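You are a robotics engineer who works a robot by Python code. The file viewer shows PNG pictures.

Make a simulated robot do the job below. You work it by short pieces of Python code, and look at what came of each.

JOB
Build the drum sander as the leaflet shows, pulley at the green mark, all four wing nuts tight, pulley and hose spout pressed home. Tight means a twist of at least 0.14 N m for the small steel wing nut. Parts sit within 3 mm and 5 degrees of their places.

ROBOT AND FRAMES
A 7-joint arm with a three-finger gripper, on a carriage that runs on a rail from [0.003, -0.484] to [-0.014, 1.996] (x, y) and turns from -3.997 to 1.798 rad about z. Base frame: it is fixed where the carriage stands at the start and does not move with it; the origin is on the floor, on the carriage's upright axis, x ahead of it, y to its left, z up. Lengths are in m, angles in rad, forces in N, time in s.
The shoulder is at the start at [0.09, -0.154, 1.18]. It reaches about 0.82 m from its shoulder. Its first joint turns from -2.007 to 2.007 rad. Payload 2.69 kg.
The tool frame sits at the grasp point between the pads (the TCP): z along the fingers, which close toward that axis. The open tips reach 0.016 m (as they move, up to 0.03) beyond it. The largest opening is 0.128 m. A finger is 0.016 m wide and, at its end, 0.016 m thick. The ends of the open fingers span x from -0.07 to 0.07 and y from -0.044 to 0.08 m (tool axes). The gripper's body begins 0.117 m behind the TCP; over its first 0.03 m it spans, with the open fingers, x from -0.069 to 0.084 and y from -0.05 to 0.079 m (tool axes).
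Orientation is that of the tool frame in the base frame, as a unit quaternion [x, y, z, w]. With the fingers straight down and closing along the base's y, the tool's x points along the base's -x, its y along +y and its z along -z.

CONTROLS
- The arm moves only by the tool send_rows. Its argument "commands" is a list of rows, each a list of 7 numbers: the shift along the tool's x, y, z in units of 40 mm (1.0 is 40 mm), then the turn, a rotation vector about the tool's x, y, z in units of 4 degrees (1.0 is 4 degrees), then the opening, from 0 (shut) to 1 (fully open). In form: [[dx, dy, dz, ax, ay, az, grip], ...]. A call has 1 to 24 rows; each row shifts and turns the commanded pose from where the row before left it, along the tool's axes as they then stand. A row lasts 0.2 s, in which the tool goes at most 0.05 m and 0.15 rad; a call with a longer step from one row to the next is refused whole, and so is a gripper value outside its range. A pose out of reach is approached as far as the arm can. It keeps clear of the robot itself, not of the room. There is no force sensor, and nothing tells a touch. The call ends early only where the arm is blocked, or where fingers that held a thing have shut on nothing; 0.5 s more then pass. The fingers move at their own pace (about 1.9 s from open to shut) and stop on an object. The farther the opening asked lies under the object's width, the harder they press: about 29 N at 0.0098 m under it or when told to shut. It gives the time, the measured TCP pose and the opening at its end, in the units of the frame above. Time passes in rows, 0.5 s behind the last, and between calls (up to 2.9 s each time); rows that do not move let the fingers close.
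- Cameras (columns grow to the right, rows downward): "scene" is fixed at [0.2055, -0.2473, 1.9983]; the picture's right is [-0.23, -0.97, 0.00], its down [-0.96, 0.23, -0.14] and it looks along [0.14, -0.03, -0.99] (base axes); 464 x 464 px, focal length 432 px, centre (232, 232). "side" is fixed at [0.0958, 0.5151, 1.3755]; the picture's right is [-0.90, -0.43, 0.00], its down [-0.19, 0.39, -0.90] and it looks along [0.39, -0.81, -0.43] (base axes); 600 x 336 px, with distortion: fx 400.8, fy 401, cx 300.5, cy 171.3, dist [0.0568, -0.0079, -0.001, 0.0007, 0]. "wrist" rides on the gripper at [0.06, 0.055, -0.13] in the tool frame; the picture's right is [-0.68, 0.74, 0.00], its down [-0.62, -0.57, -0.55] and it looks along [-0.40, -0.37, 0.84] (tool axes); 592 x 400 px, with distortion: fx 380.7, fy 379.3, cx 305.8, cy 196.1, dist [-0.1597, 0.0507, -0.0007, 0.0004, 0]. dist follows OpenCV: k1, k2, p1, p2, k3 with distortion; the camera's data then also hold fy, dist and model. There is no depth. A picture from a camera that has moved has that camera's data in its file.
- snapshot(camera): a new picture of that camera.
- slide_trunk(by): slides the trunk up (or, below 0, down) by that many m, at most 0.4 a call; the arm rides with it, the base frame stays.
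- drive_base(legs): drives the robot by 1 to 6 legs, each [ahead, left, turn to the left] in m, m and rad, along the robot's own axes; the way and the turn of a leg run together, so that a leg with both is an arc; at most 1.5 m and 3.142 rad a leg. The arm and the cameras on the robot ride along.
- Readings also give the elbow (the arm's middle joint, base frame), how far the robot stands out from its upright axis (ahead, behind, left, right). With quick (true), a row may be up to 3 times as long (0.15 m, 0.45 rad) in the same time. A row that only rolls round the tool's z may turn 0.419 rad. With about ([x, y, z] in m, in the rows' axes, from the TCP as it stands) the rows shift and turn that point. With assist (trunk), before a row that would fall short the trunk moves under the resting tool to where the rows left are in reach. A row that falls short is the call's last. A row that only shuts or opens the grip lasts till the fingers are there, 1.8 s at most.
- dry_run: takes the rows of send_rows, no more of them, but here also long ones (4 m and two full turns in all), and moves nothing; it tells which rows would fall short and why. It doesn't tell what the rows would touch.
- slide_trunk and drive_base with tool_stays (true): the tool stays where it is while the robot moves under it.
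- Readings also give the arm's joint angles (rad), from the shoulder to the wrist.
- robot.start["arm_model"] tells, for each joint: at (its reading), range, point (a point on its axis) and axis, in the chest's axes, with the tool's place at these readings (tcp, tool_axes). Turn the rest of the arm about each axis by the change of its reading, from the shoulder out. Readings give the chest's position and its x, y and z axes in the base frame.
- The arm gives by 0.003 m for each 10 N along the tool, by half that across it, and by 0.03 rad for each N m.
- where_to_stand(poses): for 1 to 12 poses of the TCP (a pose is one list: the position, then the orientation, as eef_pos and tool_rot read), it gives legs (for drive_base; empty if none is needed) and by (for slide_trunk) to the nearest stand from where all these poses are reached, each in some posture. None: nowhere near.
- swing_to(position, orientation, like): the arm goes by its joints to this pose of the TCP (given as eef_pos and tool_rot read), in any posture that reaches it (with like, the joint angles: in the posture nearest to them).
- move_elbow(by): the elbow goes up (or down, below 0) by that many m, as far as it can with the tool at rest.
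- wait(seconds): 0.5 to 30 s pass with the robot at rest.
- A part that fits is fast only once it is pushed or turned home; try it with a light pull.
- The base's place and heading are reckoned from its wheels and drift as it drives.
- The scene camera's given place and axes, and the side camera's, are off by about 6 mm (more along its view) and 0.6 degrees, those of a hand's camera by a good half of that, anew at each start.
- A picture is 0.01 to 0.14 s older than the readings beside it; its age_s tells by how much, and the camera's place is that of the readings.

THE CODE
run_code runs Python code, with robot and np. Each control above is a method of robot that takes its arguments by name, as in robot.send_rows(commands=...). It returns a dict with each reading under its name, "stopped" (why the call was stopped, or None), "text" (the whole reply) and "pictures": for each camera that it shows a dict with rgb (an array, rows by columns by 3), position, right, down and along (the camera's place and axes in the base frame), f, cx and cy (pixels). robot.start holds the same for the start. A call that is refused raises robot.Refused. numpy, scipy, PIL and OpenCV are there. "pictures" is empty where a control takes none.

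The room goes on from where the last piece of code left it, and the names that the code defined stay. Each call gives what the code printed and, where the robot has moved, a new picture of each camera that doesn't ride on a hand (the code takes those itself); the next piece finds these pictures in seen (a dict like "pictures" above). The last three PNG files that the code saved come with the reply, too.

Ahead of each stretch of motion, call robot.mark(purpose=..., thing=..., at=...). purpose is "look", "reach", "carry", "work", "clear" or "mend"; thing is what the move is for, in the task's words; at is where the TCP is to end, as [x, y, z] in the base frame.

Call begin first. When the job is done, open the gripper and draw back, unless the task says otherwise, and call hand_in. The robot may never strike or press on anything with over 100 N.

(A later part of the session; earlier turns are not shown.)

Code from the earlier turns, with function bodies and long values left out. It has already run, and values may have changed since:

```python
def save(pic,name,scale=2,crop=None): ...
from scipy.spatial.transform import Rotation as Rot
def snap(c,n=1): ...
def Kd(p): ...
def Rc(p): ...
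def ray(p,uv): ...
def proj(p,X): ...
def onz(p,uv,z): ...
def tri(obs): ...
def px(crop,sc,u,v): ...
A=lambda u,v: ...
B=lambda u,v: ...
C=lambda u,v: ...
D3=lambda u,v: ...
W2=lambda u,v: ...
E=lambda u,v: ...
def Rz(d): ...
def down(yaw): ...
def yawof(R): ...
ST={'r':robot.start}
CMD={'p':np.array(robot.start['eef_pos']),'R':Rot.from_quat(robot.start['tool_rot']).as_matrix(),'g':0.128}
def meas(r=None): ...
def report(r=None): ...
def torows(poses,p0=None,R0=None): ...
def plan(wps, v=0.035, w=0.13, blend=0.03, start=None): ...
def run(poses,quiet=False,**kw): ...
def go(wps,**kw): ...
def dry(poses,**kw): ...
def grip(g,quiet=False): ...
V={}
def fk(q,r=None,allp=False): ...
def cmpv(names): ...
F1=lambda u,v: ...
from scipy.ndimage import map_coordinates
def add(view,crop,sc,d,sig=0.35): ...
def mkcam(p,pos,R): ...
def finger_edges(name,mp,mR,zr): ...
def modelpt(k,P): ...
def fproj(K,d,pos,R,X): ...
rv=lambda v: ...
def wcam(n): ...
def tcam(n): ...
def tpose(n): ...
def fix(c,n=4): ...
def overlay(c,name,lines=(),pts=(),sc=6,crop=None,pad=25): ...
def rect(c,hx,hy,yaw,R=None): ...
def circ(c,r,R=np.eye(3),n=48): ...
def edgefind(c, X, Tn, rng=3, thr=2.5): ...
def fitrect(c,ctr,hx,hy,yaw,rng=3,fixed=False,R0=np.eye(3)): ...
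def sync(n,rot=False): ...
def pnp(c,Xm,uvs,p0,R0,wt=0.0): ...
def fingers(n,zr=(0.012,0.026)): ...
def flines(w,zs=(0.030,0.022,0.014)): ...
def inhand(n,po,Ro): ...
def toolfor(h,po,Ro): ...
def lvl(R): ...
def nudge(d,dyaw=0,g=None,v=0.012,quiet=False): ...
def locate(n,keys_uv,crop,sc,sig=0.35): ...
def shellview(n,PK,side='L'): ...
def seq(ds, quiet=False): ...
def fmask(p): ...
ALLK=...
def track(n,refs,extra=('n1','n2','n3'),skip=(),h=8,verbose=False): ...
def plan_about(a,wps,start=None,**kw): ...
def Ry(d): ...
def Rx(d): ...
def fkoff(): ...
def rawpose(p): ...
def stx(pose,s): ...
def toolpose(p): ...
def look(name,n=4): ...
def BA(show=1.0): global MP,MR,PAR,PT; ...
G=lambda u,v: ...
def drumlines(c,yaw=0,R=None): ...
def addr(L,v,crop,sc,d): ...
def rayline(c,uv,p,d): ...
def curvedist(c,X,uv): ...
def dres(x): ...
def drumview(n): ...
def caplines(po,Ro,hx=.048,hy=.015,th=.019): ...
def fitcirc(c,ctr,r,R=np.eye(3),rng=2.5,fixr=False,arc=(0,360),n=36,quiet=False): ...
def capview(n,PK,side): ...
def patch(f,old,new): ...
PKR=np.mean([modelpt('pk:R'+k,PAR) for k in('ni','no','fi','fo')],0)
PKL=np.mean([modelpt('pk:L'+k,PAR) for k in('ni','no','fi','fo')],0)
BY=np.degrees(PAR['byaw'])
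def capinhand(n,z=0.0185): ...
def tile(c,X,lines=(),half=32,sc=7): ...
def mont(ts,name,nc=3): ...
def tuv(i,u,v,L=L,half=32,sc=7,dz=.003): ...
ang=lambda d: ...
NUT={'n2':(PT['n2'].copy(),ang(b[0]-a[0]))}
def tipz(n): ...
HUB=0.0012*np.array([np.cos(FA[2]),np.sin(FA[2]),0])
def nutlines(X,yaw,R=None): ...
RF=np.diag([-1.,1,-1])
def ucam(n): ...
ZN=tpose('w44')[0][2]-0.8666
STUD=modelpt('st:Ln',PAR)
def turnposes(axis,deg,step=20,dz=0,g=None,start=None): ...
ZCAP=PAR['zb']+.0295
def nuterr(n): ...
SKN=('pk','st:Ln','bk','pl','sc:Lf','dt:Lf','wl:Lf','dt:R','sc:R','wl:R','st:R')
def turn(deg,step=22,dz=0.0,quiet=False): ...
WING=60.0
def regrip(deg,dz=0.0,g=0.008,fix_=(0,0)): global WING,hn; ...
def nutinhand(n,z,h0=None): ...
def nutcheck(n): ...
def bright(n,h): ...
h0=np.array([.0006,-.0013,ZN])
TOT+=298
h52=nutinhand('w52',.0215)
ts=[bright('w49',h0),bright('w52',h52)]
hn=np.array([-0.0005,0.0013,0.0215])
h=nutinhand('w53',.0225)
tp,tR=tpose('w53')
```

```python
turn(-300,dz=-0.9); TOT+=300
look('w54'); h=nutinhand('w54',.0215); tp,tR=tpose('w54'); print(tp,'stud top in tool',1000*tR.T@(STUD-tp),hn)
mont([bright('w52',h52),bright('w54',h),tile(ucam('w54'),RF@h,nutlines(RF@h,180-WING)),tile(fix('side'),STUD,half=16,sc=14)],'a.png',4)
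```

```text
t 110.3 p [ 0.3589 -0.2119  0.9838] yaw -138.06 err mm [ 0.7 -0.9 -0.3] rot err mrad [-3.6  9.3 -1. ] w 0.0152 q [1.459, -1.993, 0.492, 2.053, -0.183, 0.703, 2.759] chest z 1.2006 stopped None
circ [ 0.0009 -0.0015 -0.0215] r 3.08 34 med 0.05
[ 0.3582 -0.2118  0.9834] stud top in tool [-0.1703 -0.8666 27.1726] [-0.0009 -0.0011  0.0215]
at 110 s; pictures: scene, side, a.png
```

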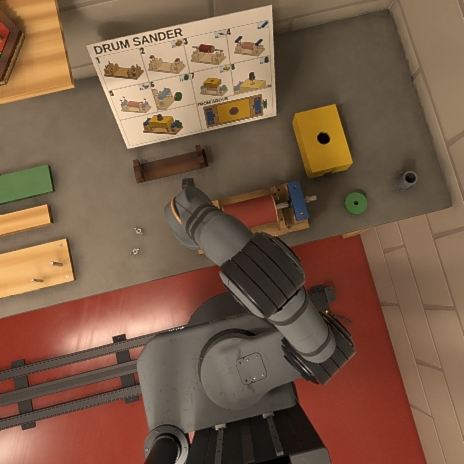

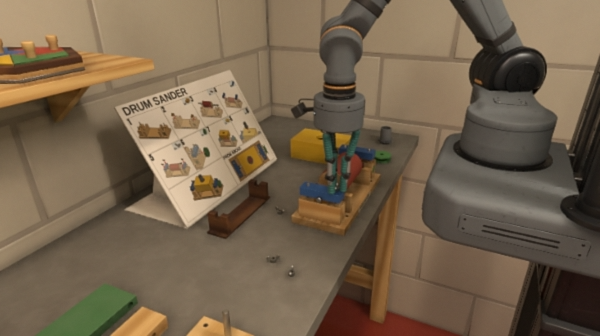

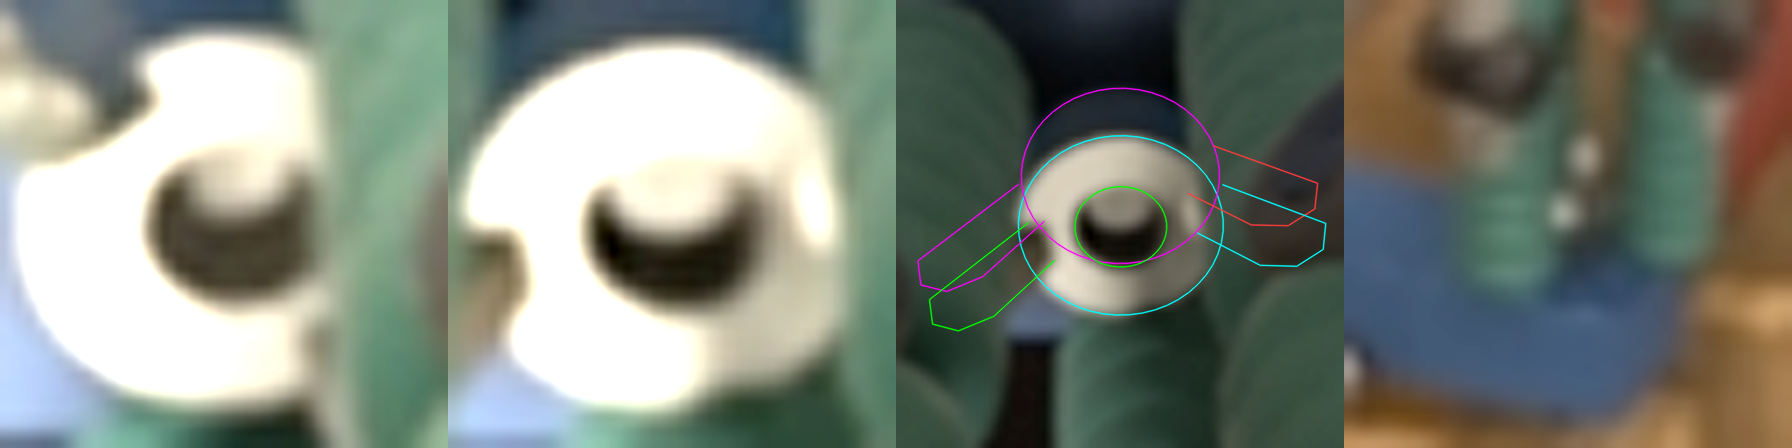

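```python
def profile(n,h,lo=-2,hi=10):
    c=tcam(n); d=h[:2]-MP[:2]; d/=np.linalg.norm(d); ds=np.arange(lo,hi,.5); g=c['rgb'].astype(float).mean(2)
    U=proj(c,np.c_[np.tile(h[:2]+d*.00305,(len(ds),1)),h[2]+ds/1000]); return ds,np.mean([map_coordinates(g,[U[:,1],U[:,0]+o],order=3) for o in(-.7,0,.7)],0)
for n,z,g in[('w43',.0233,(.0013,-.0012)),('w44',.0233,h0),('w47',.0233,h0),('w48',.0233,h0),('w49',.0233,h0),('w52',.0215,h52),('w54',.0215,h)]:
    hh=nutinhand(n,z,np.array(g)); ds,f=profile(n,hh); print(n,f.round().astype(int))
print(ds)
c=wcam('w41'); fitcirc(c,modelpt('st:Ln',PAR),.0026,rng=1.5)
mont([tile(wcam('w41'),modelpt(k,PAR),[circ(modelpt(k,PAR),.0025),circ(modelpt(k,PAR)-[0,0,.0049],.0035)],half=16,sc=14) for k in('st:Ln','st:Lf')]+[tile(wcam('w51'),modelpt('st:Lf',PAR),[circ(modelpt('st:Lf',PAR),.0025),circ(modelpt('st:Lf',PAR)-[0,0,.0049],.0035)],half=16,sc=14)],'a.png')
```

```text
circ [-0.0012 -0.0012 -0.0233] r 3.01 36 med 0.05
w43 [60 59 58 53 43 32 24 19 18 19 19 19 18 18 18 18 17 15 12  8  5  2  1  0]
circ [-0.0005 -0.0015 -0.0233] r 3.09 36 med 0.08
w44 [38 41 40 35 29 23 19 18 18 18 18 18 18 19 18 18 16 14 11  7  3  2  1  0]
circ [-0.0005 -0.0014 -0.0233] r 3.03 36 med 0.05
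w47 [210 212 197 164 120  76  45  31  28  29  31  31  30  30  31  33  37  41  46  49  50  46  38  29]
circ [-0.0006 -0.0013 -0.0233] r 3.16 36 med 0.00
w48 [50 50 49 48 45 42 40 39 39 39 39 38 37 37 36 35 33 30 28 27 30 34 38 41]
circ [-0.0006 -0.0013 -0.0233] r 3.03 36 med 0.05
w49 [97 97 90 76 58 41 28 21 20 20 20 19 18 18 18 18 19 22 26 30 34 37 39 39]
circ [ 0.001   0.0012 -0.0215] r 3.05 36 med 0.04
w52 [105 102  93  78  59  40  26  19  18  19  18  18  16  16  18  24  34  46  58  67  73  76  77  78]
circ [ 0.0009 -0.0015 -0.0215] r 3.07 34 med 0.05
w54 [110 105  93  75  52  31  16   9   7   7   6   6  10  20  36  54  71  83  89  91  90  89  88  88]
[-2.  -1.5 -1.  -0.5  0.   0.5  1.   1.5  2.   2.5  3.   3.5  4.   4.5  5.   5.5  6.   6.5  7.   7.5  8.   8.5  9.   9.5]
circ [ 0.3567 -0.2119  0.9562] r 2.64 28 med 0.07
at 110 s; pictures: a.png
```

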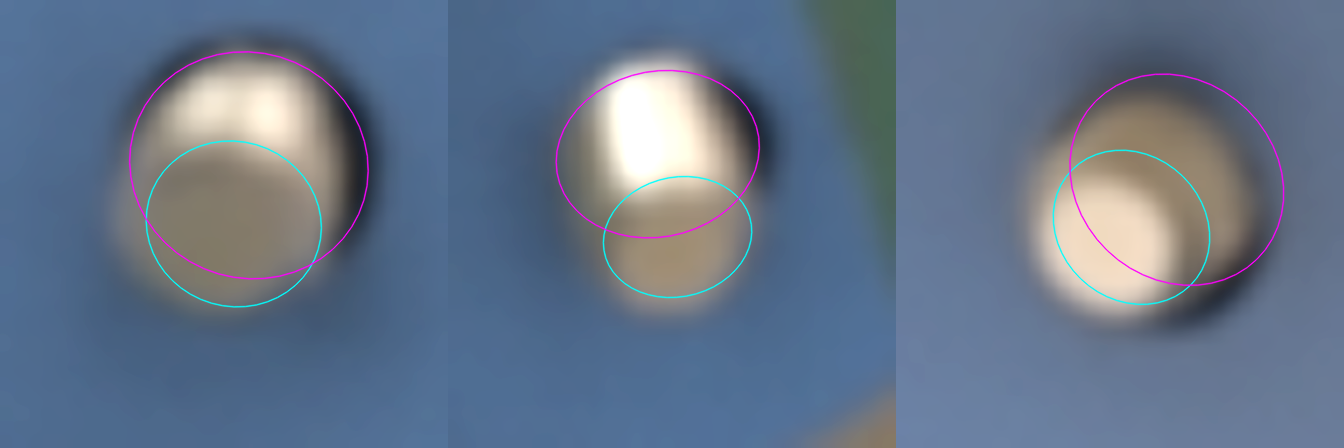

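```python
def studdepth(n,z=.0215):
    hh=nutinhand(n,z); ds,f=profile(n,hh); print(n,f.round().astype(int)); return hh
regrip(300,+0.2)
turn(-300,dz=-1.0); TOT+=300
look('w55'); h=studdepth('w55'); tp,tR=tpose('w55'); print(tp,'stud top in tool',1000*tR.T@(STUD-tp),hn)
mont([bright('w55',h),tile(ucam('w55'),RF@h,nutlines(RF@h,180-WING)),tile(fix('side'),STUD,half=16,sc=14)],'a.png',3)
```

```text
t 115.7 p [ 0.3542 -0.2103  0.9821] yaw 162.06 err mm [-1.3  0.3 -2.2] rot err mrad [ 0.7 -8.2  1. ] w 0.0145 q [1.009, -1.607, 0.321, 2.398, -0.129, 0.48, -2.347] chest z 1.1999 stopped None
t 119.1 p [ 0.3558 -0.212   0.9818] yaw -138.27 err mm [-0.2 -0.1 -1.5] rot err mrad [-1.9 -0.7 -4.7] w 0.0152 q [1.435, -1.976, 0.471, 2.1, -0.169, 0.66, 2.782] chest z 1.1994 stopped None
circ [-0.0019  0.0005 -0.0215] r 3.10 32 med 0.05
w55 [120 116 103  84  61  39  23  15  14  16  21  33  51  72  91 107 117 123 125 126 126 126 127 127]
[ 0.3549 -0.2125  0.9821] stud top in tool [ 2.442   0.6739 25.8372] [ 0.0014 -0.0002  0.0215]
at 119 s; pictures: scene, side, a.png
```

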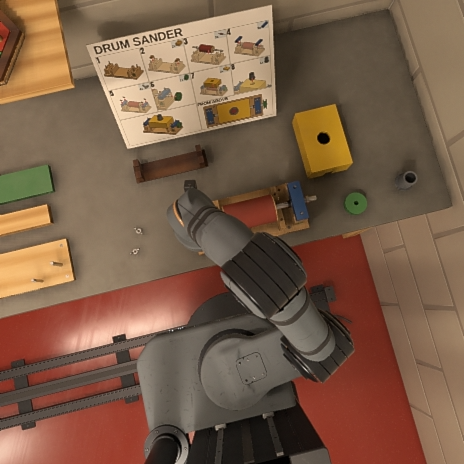

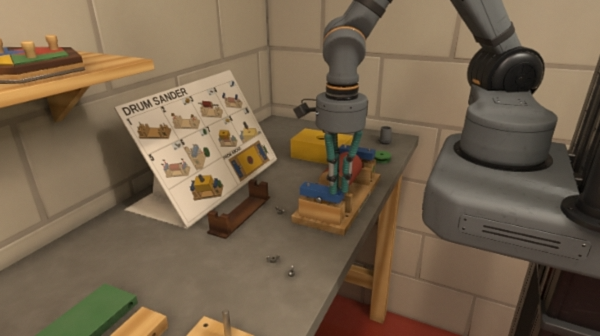

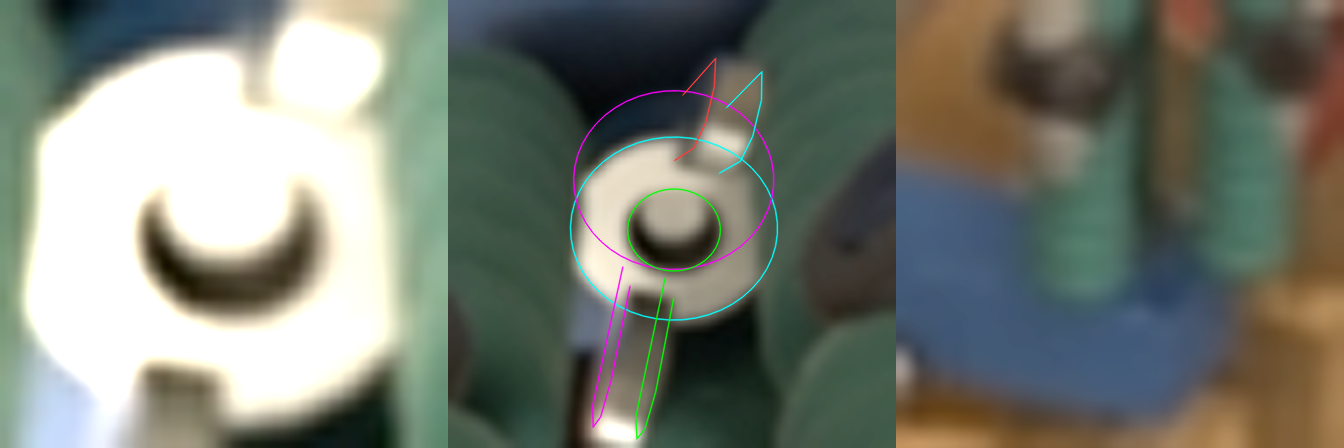

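```python
hn=np.array([0.0012,-0.0005,0.0215])
regrip(300,+0.8,fix_=(0.3,0))
turn(-300,dz=-0.9); TOT+=300
def after(n,z=.0222):
    look(n); h=studdepth(n,z); tp,tR=tpose(n); print(tp,'stud top in tool',1000*tR.T@(STUD-tp),hn,'TOT',TOT,'WING',WING)
    return [bright(n,h),tile(ucam(n),RF@h,nutlines(RF@h,180-WING)),tile(fix('side'),STUD,half=16,sc=14)]
mont(after('w56'),'a.png',3)
```

```text
t 124.4 p [ 0.3564 -0.2102  0.9843] yaw 161.94 err mm [-1.  -0.7  0.2] rot err mrad [-3.6  2.6 -1. ] w 0.0155 q [1.002, -1.6, 0.335, 2.381, -0.131, 0.497, -2.353] chest z 1.2022 stopped None
t 128.1 p [ 0.3522 -0.2091  0.9822] yaw -136.46 err mm [-3.9  0.6 -1. ] rot err mrad [ -5.  -14.8  26.9] w 0.0203 q [1.421, -1.986, 0.463, 2.115, -0.188, 0.648, 2.8] chest z 1.1987 stopped None
circ [ 0.0004  0.001  -0.0222] r 2.95 24 med 0.15
w56 [ 50  48  51  66  90 118 142 153 157 156 155 154 153 154 154 151 142 128 108  83  58  36  19  10]
[ 0.3527 -0.2094  0.9819] stud top in tool [ 1.7761  4.1895 25.7033] [-0.0002  0.0013  0.0215] TOT 1521 WING 0.0
at 128 s; pictures: scene, side, a.png
```

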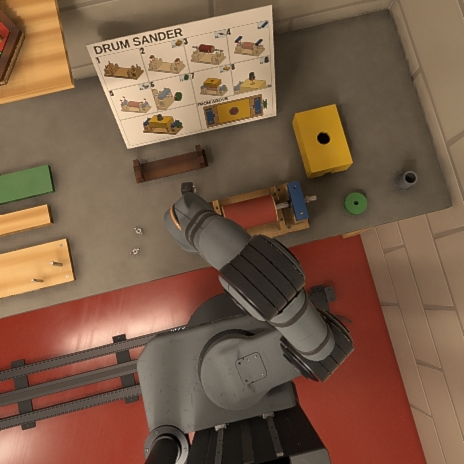

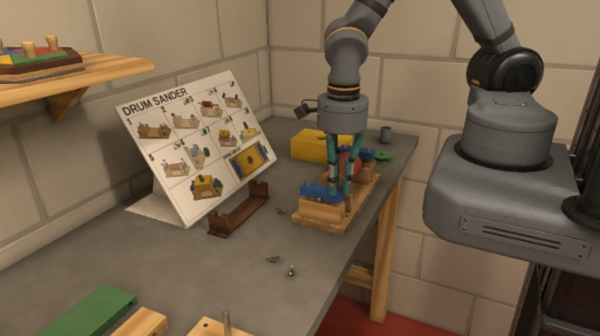

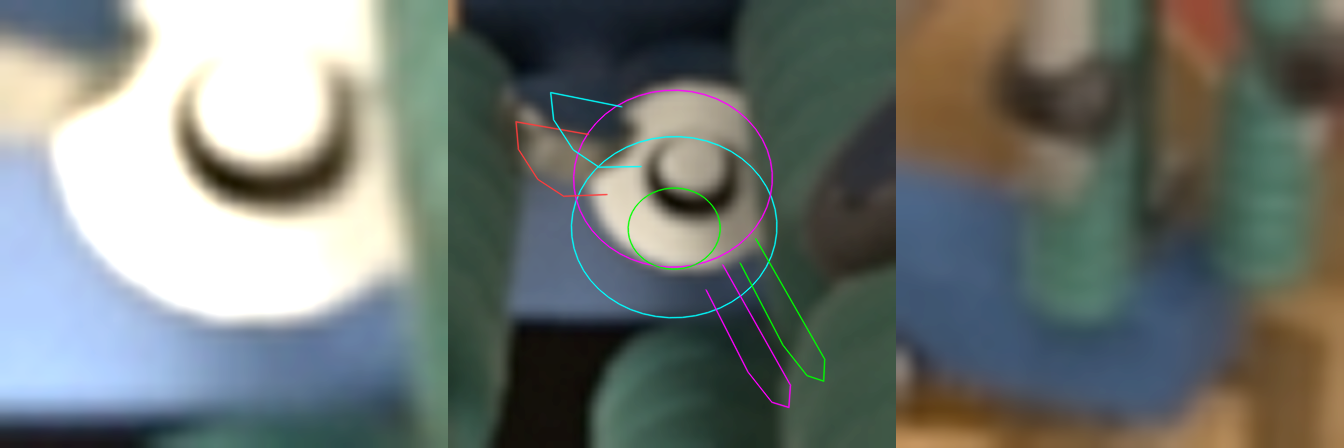

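```python
h=nutinhand('w56',.0222,np.array([.0018,.0042])); ds,f=profile('w56',h); print(f.round())
ts=[tile(ucam('w56'),RF@h,nutlines(RF@h,180-WING+a),half=40,sc=6) for a in(20,30)]
robot.mark(purpose='clear',thing='first wing nut',at=list(CMD['p']+[0,0,.03]))
seq([(0,0,0.5,8,0.036),(0,0,0,0,0.036)])
look('w57'); tp,tR=tpose('w57'); X,_=fitcirc(wcam('w57'),[STUD[0],STUD[1],.9595],.003,rng=4); print(X-STUD)
PSI=(180-WING+yawof(CMD['R'])-8)
ts.append(tile(wcam('w57'),X,nutlines(X,PSI+25),half=40,sc=6)); print(PSI)
mont(ts,'a.png'); save(V['w57'],'b.png',2)
```

```text
circ [-0.0017  0.0046 -0.0222] r 3.21 30 med 0.09
[122. 109.  91.  68.  45.  26.  14.  11.  19.  35.  56.  78.  97. 110. 117. 120. 121. 121. 121. 122. 122. 123. 124. 124.]
t 128.8 p [ 0.3556 -0.2098  0.9825] yaw -129.84 err mm [-0.5 -0.1 -1.2] rot err mrad [-3.5  2.8  2.8] w 0.0356 q [1.391, -1.95, 0.461, 2.115, -0.175, 0.661, 2.656] chest z 1.1987 stopped None
circ [ 0.3573 -0.2113  0.9595] r 3.06 36 med 0.05
[0.0001 0.0001 0.0033]
42.00000000000006
at 129 s; pictures: scene, side, a.png, b.png
```

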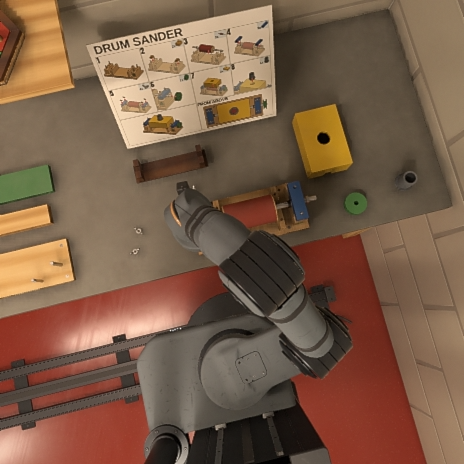

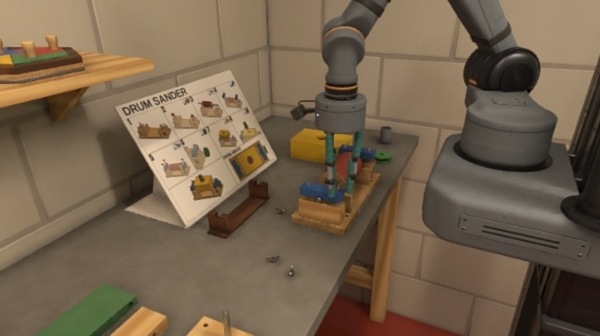

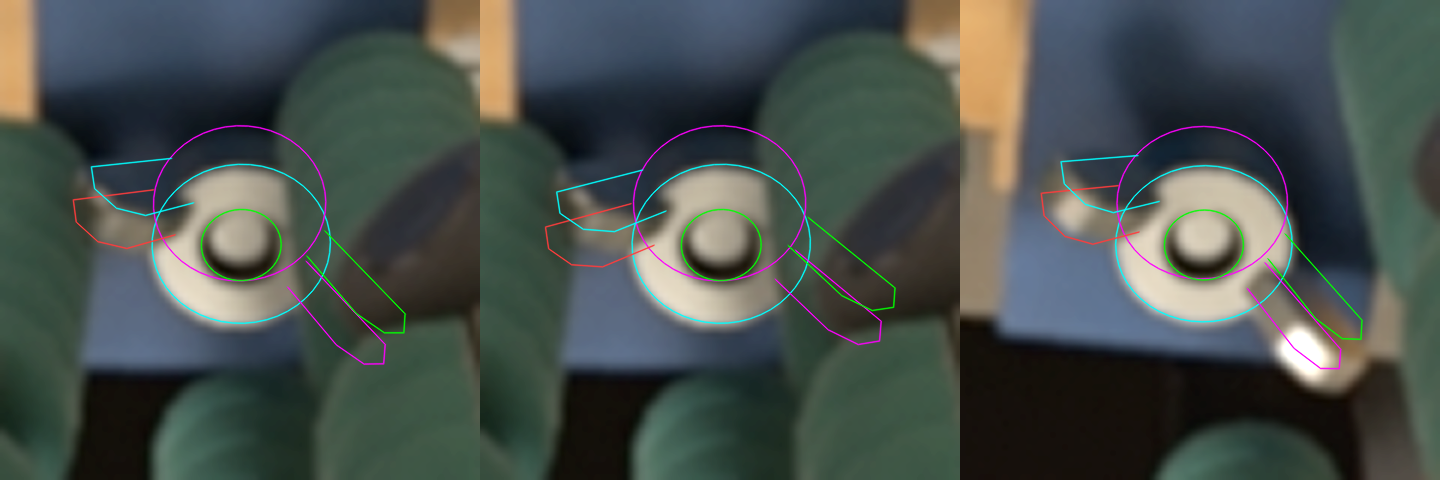

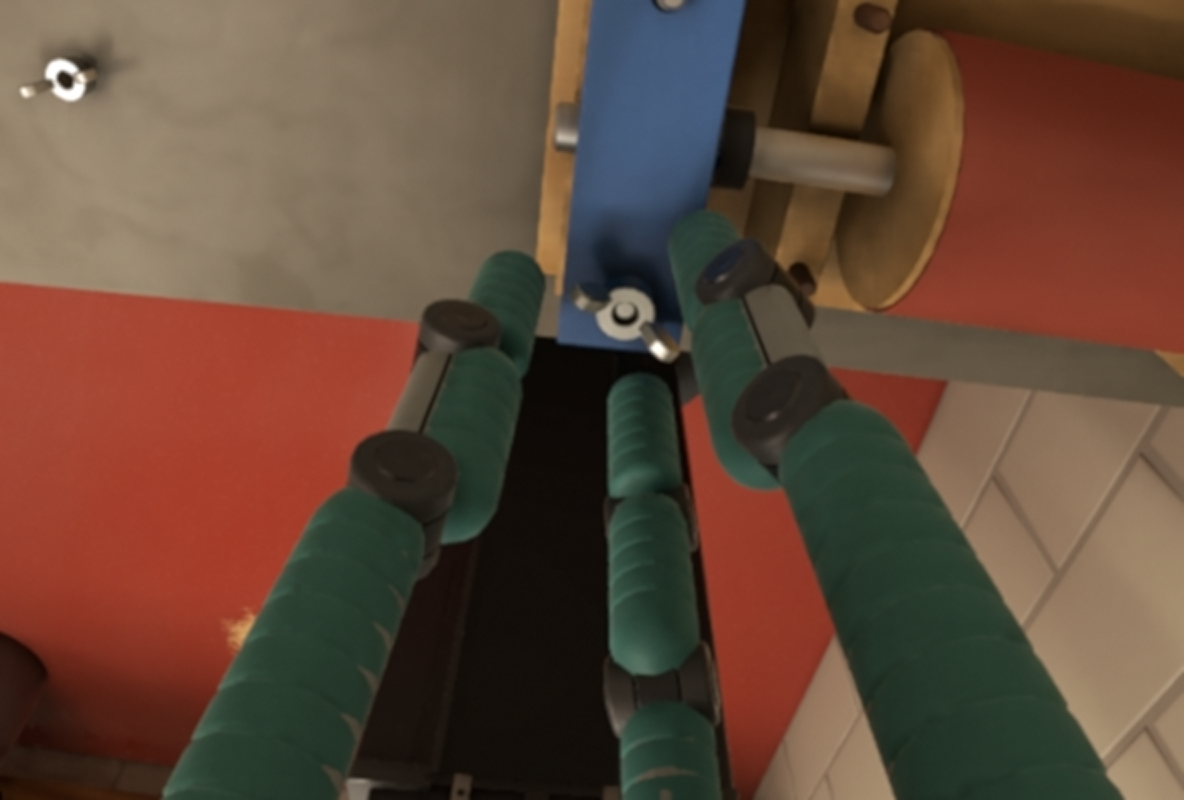

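```python
def gofast(wps,**kw):
    try: return run(plan(wps,w=0.3,**kw))
    except robot.Refused as e:
        print('refused',e); return run(plan(wps,w=0.145,**kw))
def hover_nut(key,yaw,n0,n,name,via=()):
    sync(n0); X,psi=NUT[key]; R=down(yaw); tgt=np.array([X[0],X[1],0.8897])-R@HUB
    robot.mark(purpose='reach',thing=name,at=list(tgt)); p0=CMD['p']; y0=yawof(CMD['R'])
    if y0>yaw: y0-=360
    gofast([((p0[0],p0[1],p0[2]+.022),None,None),((p0[0],p0[1],1.035),down(y0+10),None),(((p0[0]+tgt[0])/2,(p0[1]+tgt[1])/2,1.035),down((y0+yaw)/2),0.028),((tgt[0],tgt[1],1.02),down(yaw-15),0.028),((tgt[0],tgt[1],0.96),R,None),((tgt[0],tgt[1],0.920),R,None)],blend=0.025)
    look(n); c=wcam(n); X2,_=fitcirc(c,X,.003,rng=4); NUT[key]=(X2,psi)
    return tile(c,X2,nutlines(X2,psi),half=45)
mont([hover_nut('n1',42.6,'w57','w58','second wing nut')],'a.png',1)
```

```text
refused row 3 steps farther than a row can; nothing moved
t 134.5 p [ 0.4997 -0.2099  0.9204] yaw 42.45 err mm [-0.4 -1.2  0.4] rot err mrad [-1.9 -0.7 -2.6] w 0.0296 q [1.056, -1.449, 0.808, 1.747, -0.18, 0.682, -0.525] chest z 1.202 stopped None
circ [ 0.5005 -0.2104  0.8665] r 3.01 36 med 0.00
at 134 s; pictures: scene, side, a.png
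```

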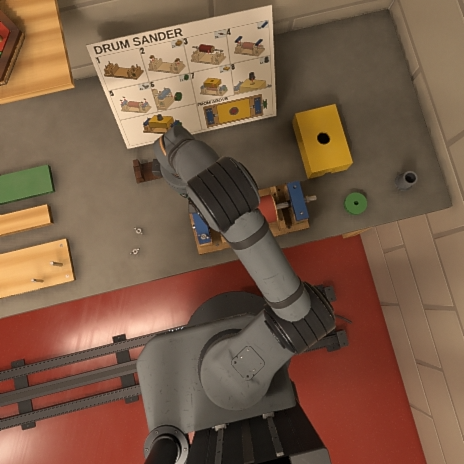

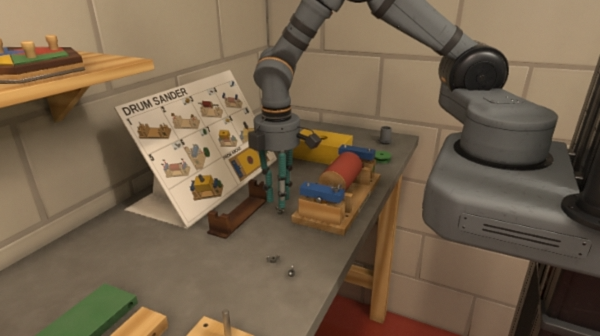

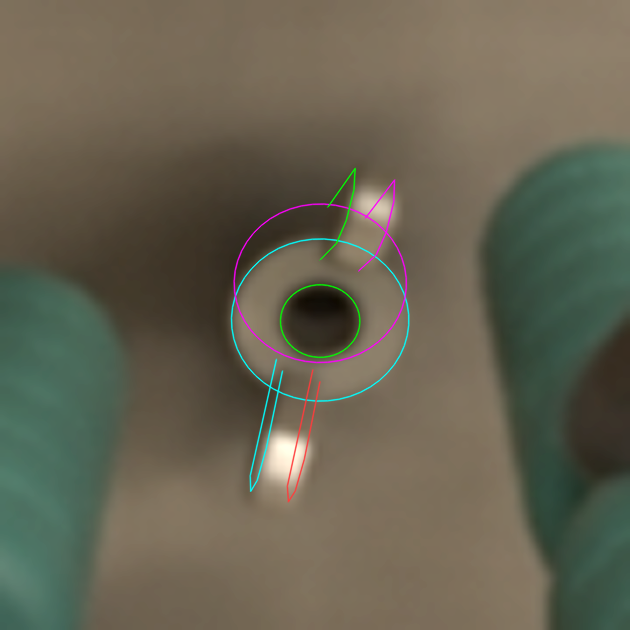

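```python
def gofast(wps,**kw): return run(plan(wps,w=0.145,**kw))
def pick_nut(key,n0,n1,n2,name):
    global ZN,hn,WING
    sync(n0); X,psi=NUT[key]; R=CMD['R']; tgt=np.array([X[0],X[1],0.8897])-R@HUB
    robot.mark(purpose='reach',thing=name,at=list(tgt))
    go([((tgt[0],tgt[1],0.905),R,None),(tgt,R,0.025)],v=0.016)
    look(n1); c=wcam(n1); X3,_=fitcirc(c,X,.003,rng=4); tp,tR=tpose(n1); h=tR.T@(X3-tp); print('in tool',h)
    d=tR@(h-HUB-[0,0,.0231])
    if np.linalg.norm(d[:2])>.0014 or abs(d[2])>.0012: seq([(*(800*d),),(0,0,0,0,0.008)])
    else: grip(0.008)
    look(n2); ZN=tpose(n2)[0][2]-0.8666; hn=nutinhand(n2,ZN,HUB); WING=60.
    return tile(ucam(n2),RF@hn,nutlines(RF@hn,120),half=45)
def carry_nut(stud,yaw,n0,n,name,via=()):
    global STUD,hn
    sync(n0); STUD=modelpt(stud,PAR); R=down(yaw); tg=STUD+[0,0,.0075+.021]-R@hn; p0=CMD['p']; y0=yawof(CMD['R'])
    robot.mark(purpose='carry',thing=name,at=list(tg-[0,0,.021]))
    gofast([((p0[0],p0[1],0.91),None,None),((p0[0],p0[1],1.03),down(y0+.4*(yaw-y0)),None),((tg[0],tg[1],1.03),down(y0+.95*(yaw-y0)),None),(tg,R,None)],blend=0.025)
    look(n); c=wcam(n); hn=nutinhand(n,ZN); PK=PKL if stud[3]=='L' else PKR
    overlay(c,'b.png',caplines(np.array([PK[0],PK[1],ZCAP]),Rz(BY),th=.0195)[:1],[modelpt(k,PAR) for k in ALLK if k[3]==stud[3]],sc=2,crop=(0,0,592,400))
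    return [tile(ucam(n),RF@hn,nutlines(RF@hn,120),half=45),tile(c,STUD,[circ(STUD,.003)],half=45)]
t=[pick_nut('n1','w58','w59','w60','second wing nut')]
if 0.0138<ST['r']['gripper_width']<0.0168 and np.linalg.norm((hn-HUB)[:2])<.002: t+=carry_nut('st:Lf',177,'w60','w61','second wing nut')
mont(t,'a.png')
```

```text
t 135.7 p [ 0.501  -0.2093  0.8902] yaw 42.45 err mm [ 0.2 -0.   0.5] rot err mrad [-2.6  1.1 -2.6] w 0.0247 q [1.054, -1.443, 0.892, 1.731, -0.159, 0.606, -0.506] chest z 1.2021 stopped None
circ [ 0.4998 -0.2102  0.8665] r 3.07 36 med 0.05
in tool [ 0.001  -0.      0.0234]
t 136.5 p [ 0.5011 -0.2093  0.8902] yaw 42.45 err mm [ 0.3 -0.   0.5] rot err mrad [-2.6  1.1 -2.6] w 0.0153 q [1.054, -1.445, 0.892, 1.731, -0.159, 0.604, -0.506] chest z 1.2021 stopped None
circ [-0.0013 -0.0002 -0.0233] r 3.09 36 med 0.05
t 140.8 p [ 0.4239 -0.2106  1.0079] yaw 176.79 err mm [ 0.1  0.6 -0.1] rot err mrad [-3.9  2.1 -3.6] w 0.0153 q [1.03, -1.503, 0.407, 2.07, -0.204, 0.775, -2.813] chest z 1.2003 stopped None
circ [-0.0013 -0.0001 -0.0233] r 3.05 36 med 0.05
at 141 s; pictures: scene, side, b.png, a.png
```

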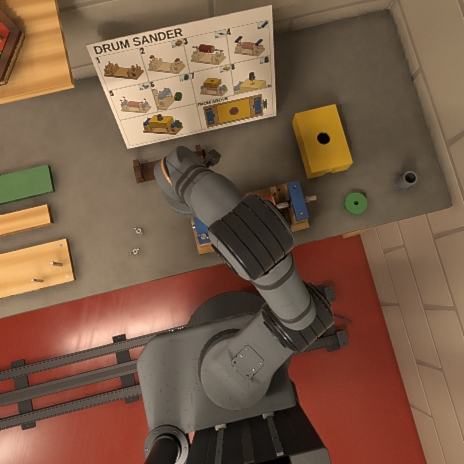

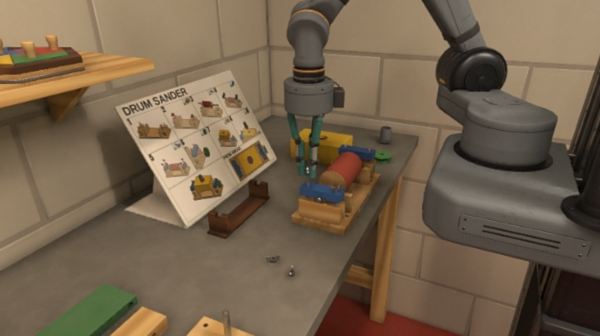

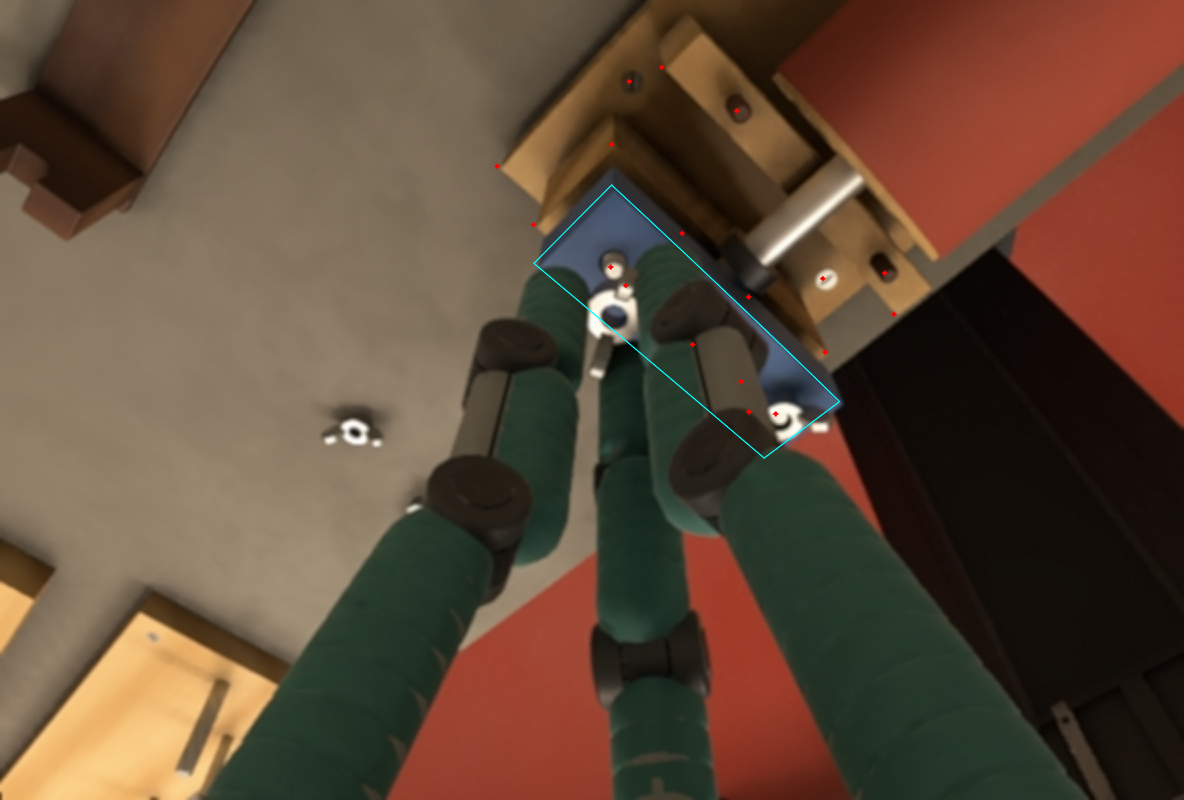

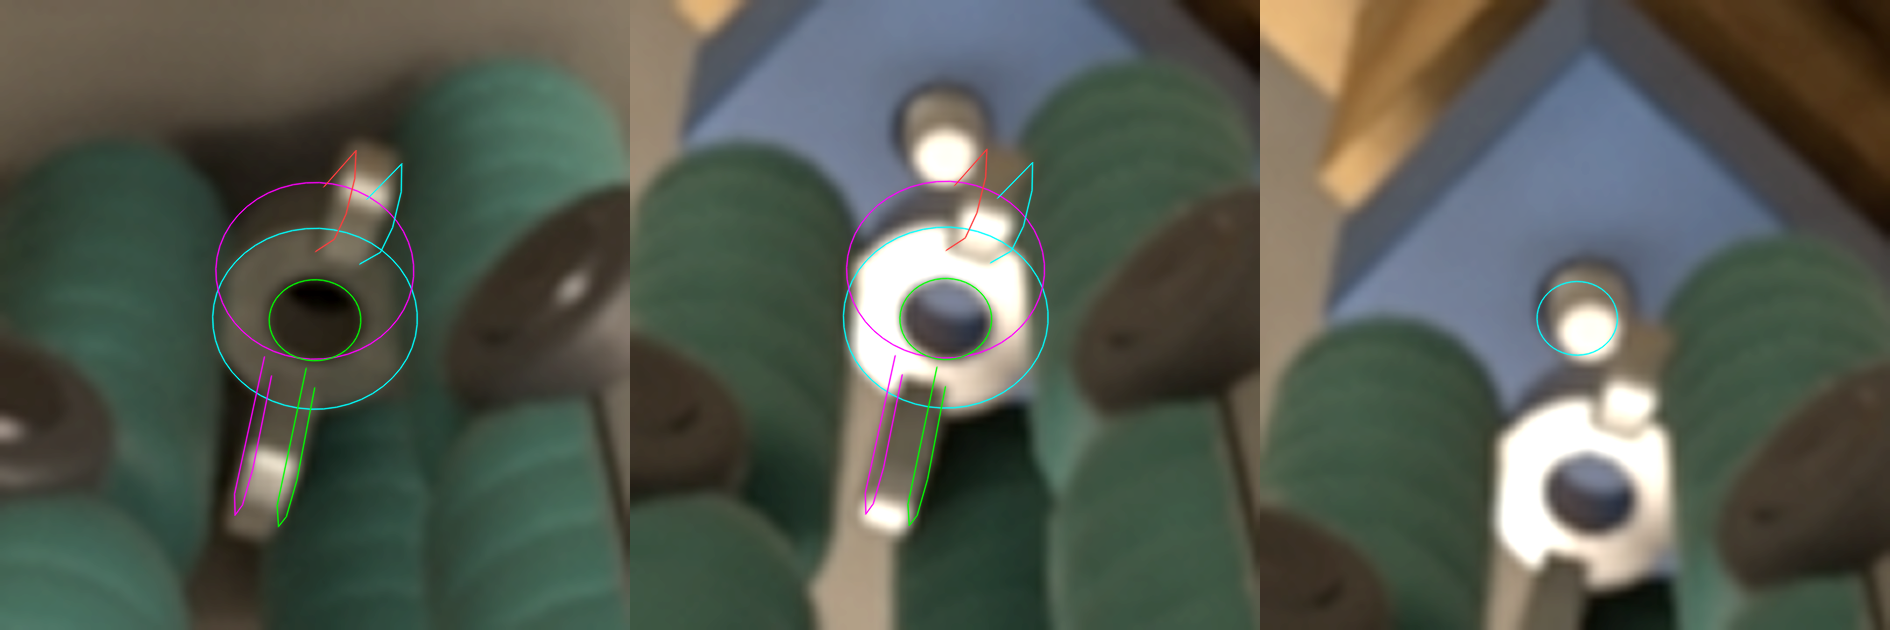

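```python
def set_nut(n0,n1,n2,pts,skip,extra=()):
    PT['S']=STUD+[0,0,.0007]; locate(n0,pts,(0,0),1); e=nuterr(n0); sync(n0)
    seq([(-e[0]*.6,-e[1]*.6,-5),(-e[0]*.35,-e[1]*.35,-8),(0,0,-(e[2]-2.7-13))])
    look(n1); track(n1,[n0],extra=extra,skip=skip); e=nuterr(n1); sync(n1)
    if np.linalg.norm(e[:2])>1.6: print('off'); return
    seq([(-e[0]*.8,-e[1]*.8,-(e[2]-1.2)),(0,0,-1.3),(0,0,-1.5)])
    look(n2); track(n2,[n1],extra=extra,skip=skip); e=nuterr(n2); h=nutinhand(n2,ZN); print('tcp-cmd',1000*(tpose(n2)[0]-CMD['p']))
    mont([bright(n2,h),tile(ucam(n2),RF@h,nutlines(RF@h,120))],'a.png',2)
o=proj(wcam('w61'),STUD).round().astype(int)-45
set_nut('w61','w62','w63',{'S':px(o,7,1588-1260,331),'sc:Lf':W2(631.5,82),'sc:Ln':W2(826,279),'dt:Lf':W2(739.5,112),'dt:Ln':W2(887,274),'pl:Lf':W2(498.5,167),'bk:Lfo':px(o,7,1317-1260,179),'wl:Lfo':W2(664,69),'n3':W2(355,432)},('pk','st','bk:Ln','pl:Ln','dt:R','sc:R','wl:R','bk:R','pl:R'),('n3',))
```

```text
locate [ 1.   0.2 -0.3  1.3 -0.1 -1.7] [ 0.  -0.2 -0.   0.2 -0.5  0.1 -0.   0.1  0.1  0.1  0.4  0.2  0.1 -0.4  0.1 -0.2 -0.6  0.2]
nut bottom - stud top mm [ 0.46 -0.42 20.76]
t 141.8 p [ 0.424 -0.21   0.99 ] yaw 176.79 err mm [0.1 1.  0.3] rot err mrad [-4.   0.1 -3.6] w 0.0153 q [1.037, -1.515, 0.452, 2.087, -0.185, 0.703, -2.787] chest z 1.2003 stopped None
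track w62 8 pts, corr [ 0.3 -0.2  0.   0.7  0.4 -0.3] med px 0.16 tcp [ 0.4235 -0.2107  0.9904] rot [-3.3  1.7] yaw 176.75
nut bottom - stud top mm [-0.35  0.28  3.39]
t 142.6 p [ 0.4246 -0.2106  0.9871] yaw 176.68 err mm [0.8 0.3 1.7] rot err mrad [ 1.9 -4.  -5.6] w 0.0153 q [1.042, -1.517, 0.461, 2.091, -0.176, 0.681, -2.787] chest z 1.2006 stopped None
track w63 8 pts, corr [-0.2  0.1  0.1 -0.1  0.3  0.7] med px 0.06 tcp [ 0.4237 -0.2109  0.9877] rot [ 0.6 -3.4] yaw 176.79
nut bottom - stud top mm [0.05 0.25 0.69]
circ [-0.0013 -0.0002 -0.0233] r 2.99 36 med 0.05
tcp-cmd [-0.0388  0.0691  2.2798]
at 143 s; pictures: scene, side, a.png
```

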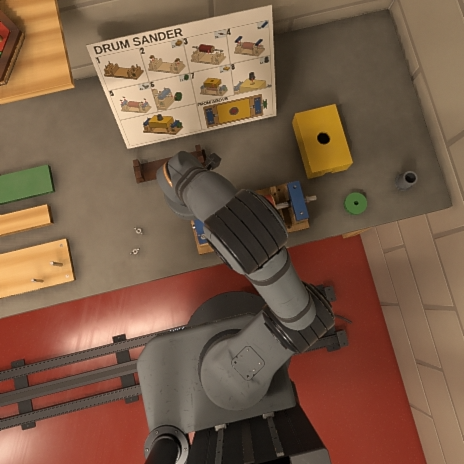

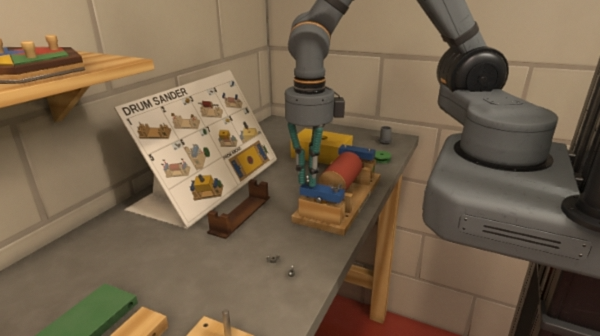

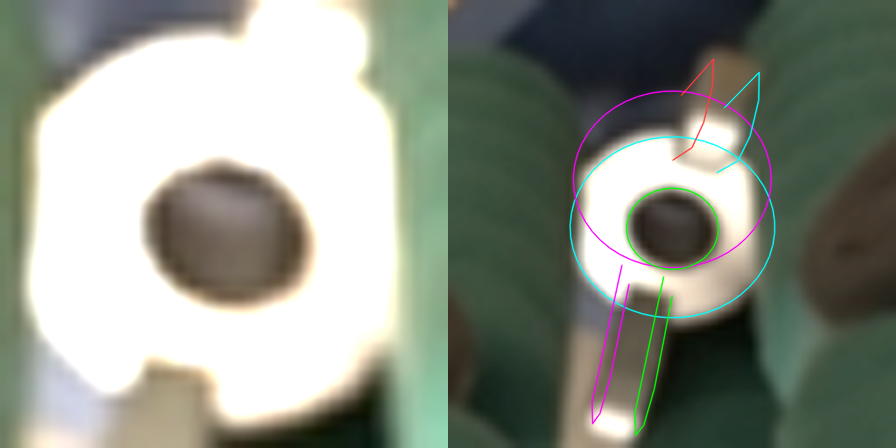

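```python
def thread_nut(name,n,first=323):
    global hn,TOT
    robot.mark(purpose='work',thing=name,at=list(CMD['p']-[0,0,.003]))
    turn(-first,dz=-0.8); TOT=first; z0=meas()[0][2]; zf=fk(ST['r']['joint angles'],ST['r'])[0][2]
    seq([(0,0,3.2)]); dz=meas()[0][2]-z0; look(n+'p'); h=nutinhand(n+'p',ZN); print('pull: rose',dz,fk(ST['r']['joint angles'],ST['r'])[0][2]-zf,h-hn)
    if dz>0.0015: print('NOT CAUGHT?'); return
    rundown(n)
def rundown(n):
    global hn,TOT
    ax=CMD['p']+CMD['R']@hn; hn=np.array([0.0011,-0.0006,0.022]); d=1000*(ax-CMD['p']-CMD['R']@hn)
    for i,dz in enumerate((-1.5,0.4,0.4)):
        regrip(300,dz,fix_=d[:2] if i==0 else (0,0))
        if not 0.0138<ST['r']['gripper_width']<0.0172: print('odd grip'); break
        turn(-300,dz=-1.0); TOT+=300
        if ST['r']['stopped'] or ST['r']['gripper_width']>0.0172: print('stiff'); break
    mont(after(n),'a.png',3)
thread_nut('second wing nut','w64')
```

```text
t 146.3 p [ 0.4233 -0.2113  0.9857] yaw -146.17 err mm [-0.8  0.4  1.1] rot err mrad [ 1.3  2.5 -3. ] w 0.0153 q [1.447, -1.892, 0.627, 1.766, -0.225, 0.874, 2.761] chest z 1.2009 stopped None
t 146.7 p [ 0.4234 -0.2112  0.9857] yaw -146.39 err mm [-0.7  0.5 -2.1] rot err mrad [ 1.3  2.5 -6.9] w 0.0153 q [1.445, -1.892, 0.625, 1.766, -0.225, 0.878, 2.761] chest z 1.2007 stopped None
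circ [-0.0015  0.0001 -0.0233] r 3.02 36 med 0.00
pull: rose 0.0 0.00039410237387560443 [0.0002 0.0002 0.    ]
t 152.0 p [ 0.428  -0.21    0.9857] yaw 154.12 err mm [ 2.3 -0.2 -0.6] rot err mrad [-10.2   0.3   2.1] w 0.0156 q [1.049, -1.529, 0.478, 2.066, -0.194, 0.698, -2.381] chest z 1.1999 stopped None
t 155.4 p [ 0.426  -0.2082  0.9847] yaw -146.03 err mm [ 1.6  1.6 -0.6] rot err mrad [-0.7 -4.4 -0.5] w 0.0156 q [1.419, -1.876, 0.62, 1.789, -0.227, 0.85, 2.786] chest z 1.2007 stopped None
t 160.1 p [ 0.4264 -0.2122  0.9824] yaw 153.87 err mm [ 0.6 -0.2 -3.3] rot err mrad [ 2.4  1.5 -2.2] w 0.0156 q [1.063, -1.525, 0.483, 2.07, -0.166, 0.682, -2.409] chest z 1.199 stopped None
t 163.6 p [ 0.4266 -0.2097  0.9818] yaw -146.39 err mm [ 0.3  1.1 -2.9] rot err mrad [-3.1  3.2 -6.9] w 0.0148 q [1.447, -1.895, 0.641, 1.751, -0.232, 0.88, 2.772] chest z 1.1989 stopped None
t 168.3 p [ 0.4248 -0.212   0.9825] yaw 153.65 err mm [ 1.  -1.  -2.6] rot err mrad [-2.8 -3.4 -6.1] w 0.0148 q [1.077, -1.555, 0.48, 2.07, -0.185, 0.684, -2.377] chest z 1.198 stopped None
t 171.7 p [ 0.4257 -0.2127  0.9827] yaw -146.17 err mm [ 1.2 -0.7 -1.4] rot err mrad [ 5.  -2.7 -3. ] w 0.0153 q [1.44, -1.881, 0.628, 1.78, -0.216, 0.848, 2.766] chest z 1.1992 stopped None
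circ [-0.0021 -0.0004 -0.0222] r 2.81 27 med 0.13
w64 [  5   7  12  27  52  80 105 121 128 130 129 129 129 129 130 130 130 131 133 138 145 153 158 160]
[ 0.4254 -0.2132  0.9821] stud top in tool [ 0.8155 -1.8551 25.871 ] [ 0.0011 -0.0006  0.022 ] TOT 1223 WING 60.0
at 172 s; pictures: scene, side, a.png
```

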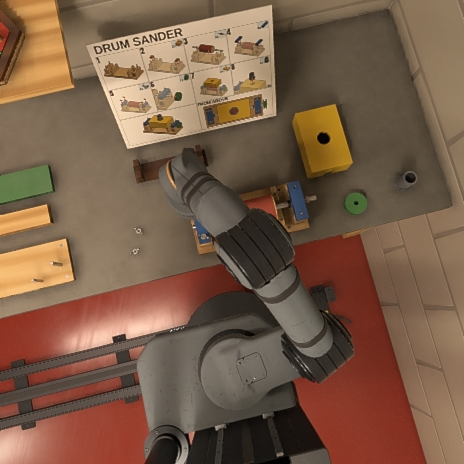

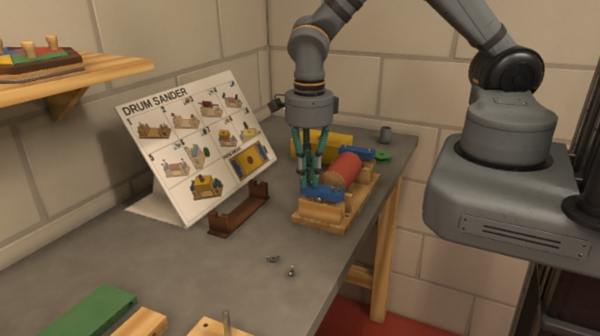

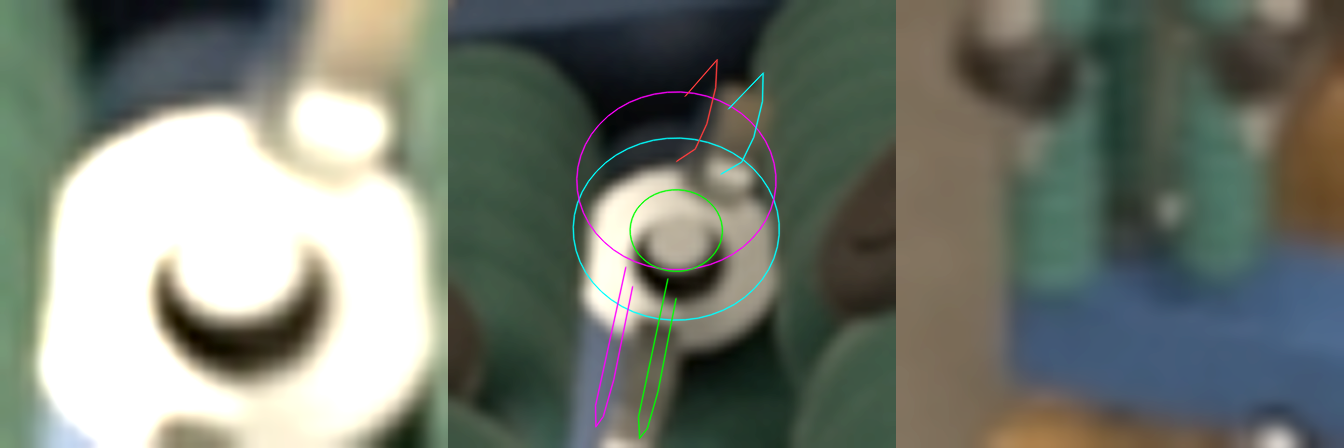

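```python
def lag(): return 1000*Rot.from_matrix(meas()[1]@CMD['R'].T).as_rotvec()[2], 1000*Rot.from_matrix(fk(ST['r']['joint angles'],ST['r'])[1]@CMD['R'].T).as_rotvec()[2]
def tighten(n,free=225,dz=1.3):
    global TOT
    regrip(300,dz); w0=ST['r']['gripper_width']
    turn(-free,dz=-0.8); TOT+=free; print('lag',lag())
    while ST['r']['gripper_width']<w0+.002 and np.mean(lag())<14 and ST['r']['joint angles'][6]<2.85 and not ST['r']['stopped']:
        s=min(20 if ST['r']['gripper_width']<w0+.0005 and np.mean(lag())<6 else 8,np.degrees(2.95-ST['r']['joint angles'][6])); turn(-s,quiet=True); TOT+=s; print(TOT,'lag',np.round(lag(),1),ST['r']['gripper_width'],ST['r']['joint angles'][6])
    report(); look(n); tp,tR=tpose(n); h=tR.T@([STUD[0],STUD[1],.9595]-tp); h=nutinhand(n,h[2],h); print(profile(n,h)[1].round())
    mont([bright(n,h),tile(ucam(n),RF@h,nutlines(RF@h,180-WING))],'a.png',2)
h=nutinhand('w64',.0215,np.array([.0005,-.0015])); print(profile('w64',h)[1].round())
tighten('w65')
```

```text
circ [-0.0007 -0.0014 -0.0215] r 3.13 34 med 0.06
[ 98.  94.  79.  59.  37.  21.  11.   7.   7.   9.  16.  34.  60.  87. 109. 123. 128. 129. 129. 128. 129. 129. 130. 130.]
t 176.5 p [ 0.4262 -0.2093  0.9825] yaw 154.12 err mm [ 0.5  0.5 -2.9] rot err mrad [-3.9  0.9  2.1] w 0.0159 q [1.063, -1.539, 0.489, 2.061, -0.183, 0.689, -2.389] chest z 1.1988 stopped None
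t 179.3 p [ 0.4232 -0.2099  0.9808] yaw -71.04 err mm [-0.7  1.4 -3.8] rot err mrad [ 6.5 -4.6 -0.6] w 0.0156 q [1.332, -1.791, 0.583, 1.876, -0.199, 0.787, 1.487] chest z 1.1995 stopped None
lag (np.float64(-0.6177686550279357), np.float64(-1.375154704139671))
1468 lag [23.1 20.5] 0.0189 1.817
t 180.2 p [ 0.4231 -0.2097  0.9823] yaw -89.68 err mm [-0.7  1.1 -2.3] rot err mrad [ 2.8 -2.9 23.1] w 0.0189 q [1.346, -1.81, 0.59, 1.862, -0.202, 0.796, 1.817] chest z 1.1998 stopped None
circ [ 0.0023  0.0028 -0.0227] r 3.23 29 med 0.09
[68. 65. 59. 47. 35. 26. 21. 21. 21. 22. 26. 33. 42. 51. 57. 61. 62. 62. 62. 62. 62. 63. 64. 64.]
at 180 s; pictures: scene, side, a.png
```

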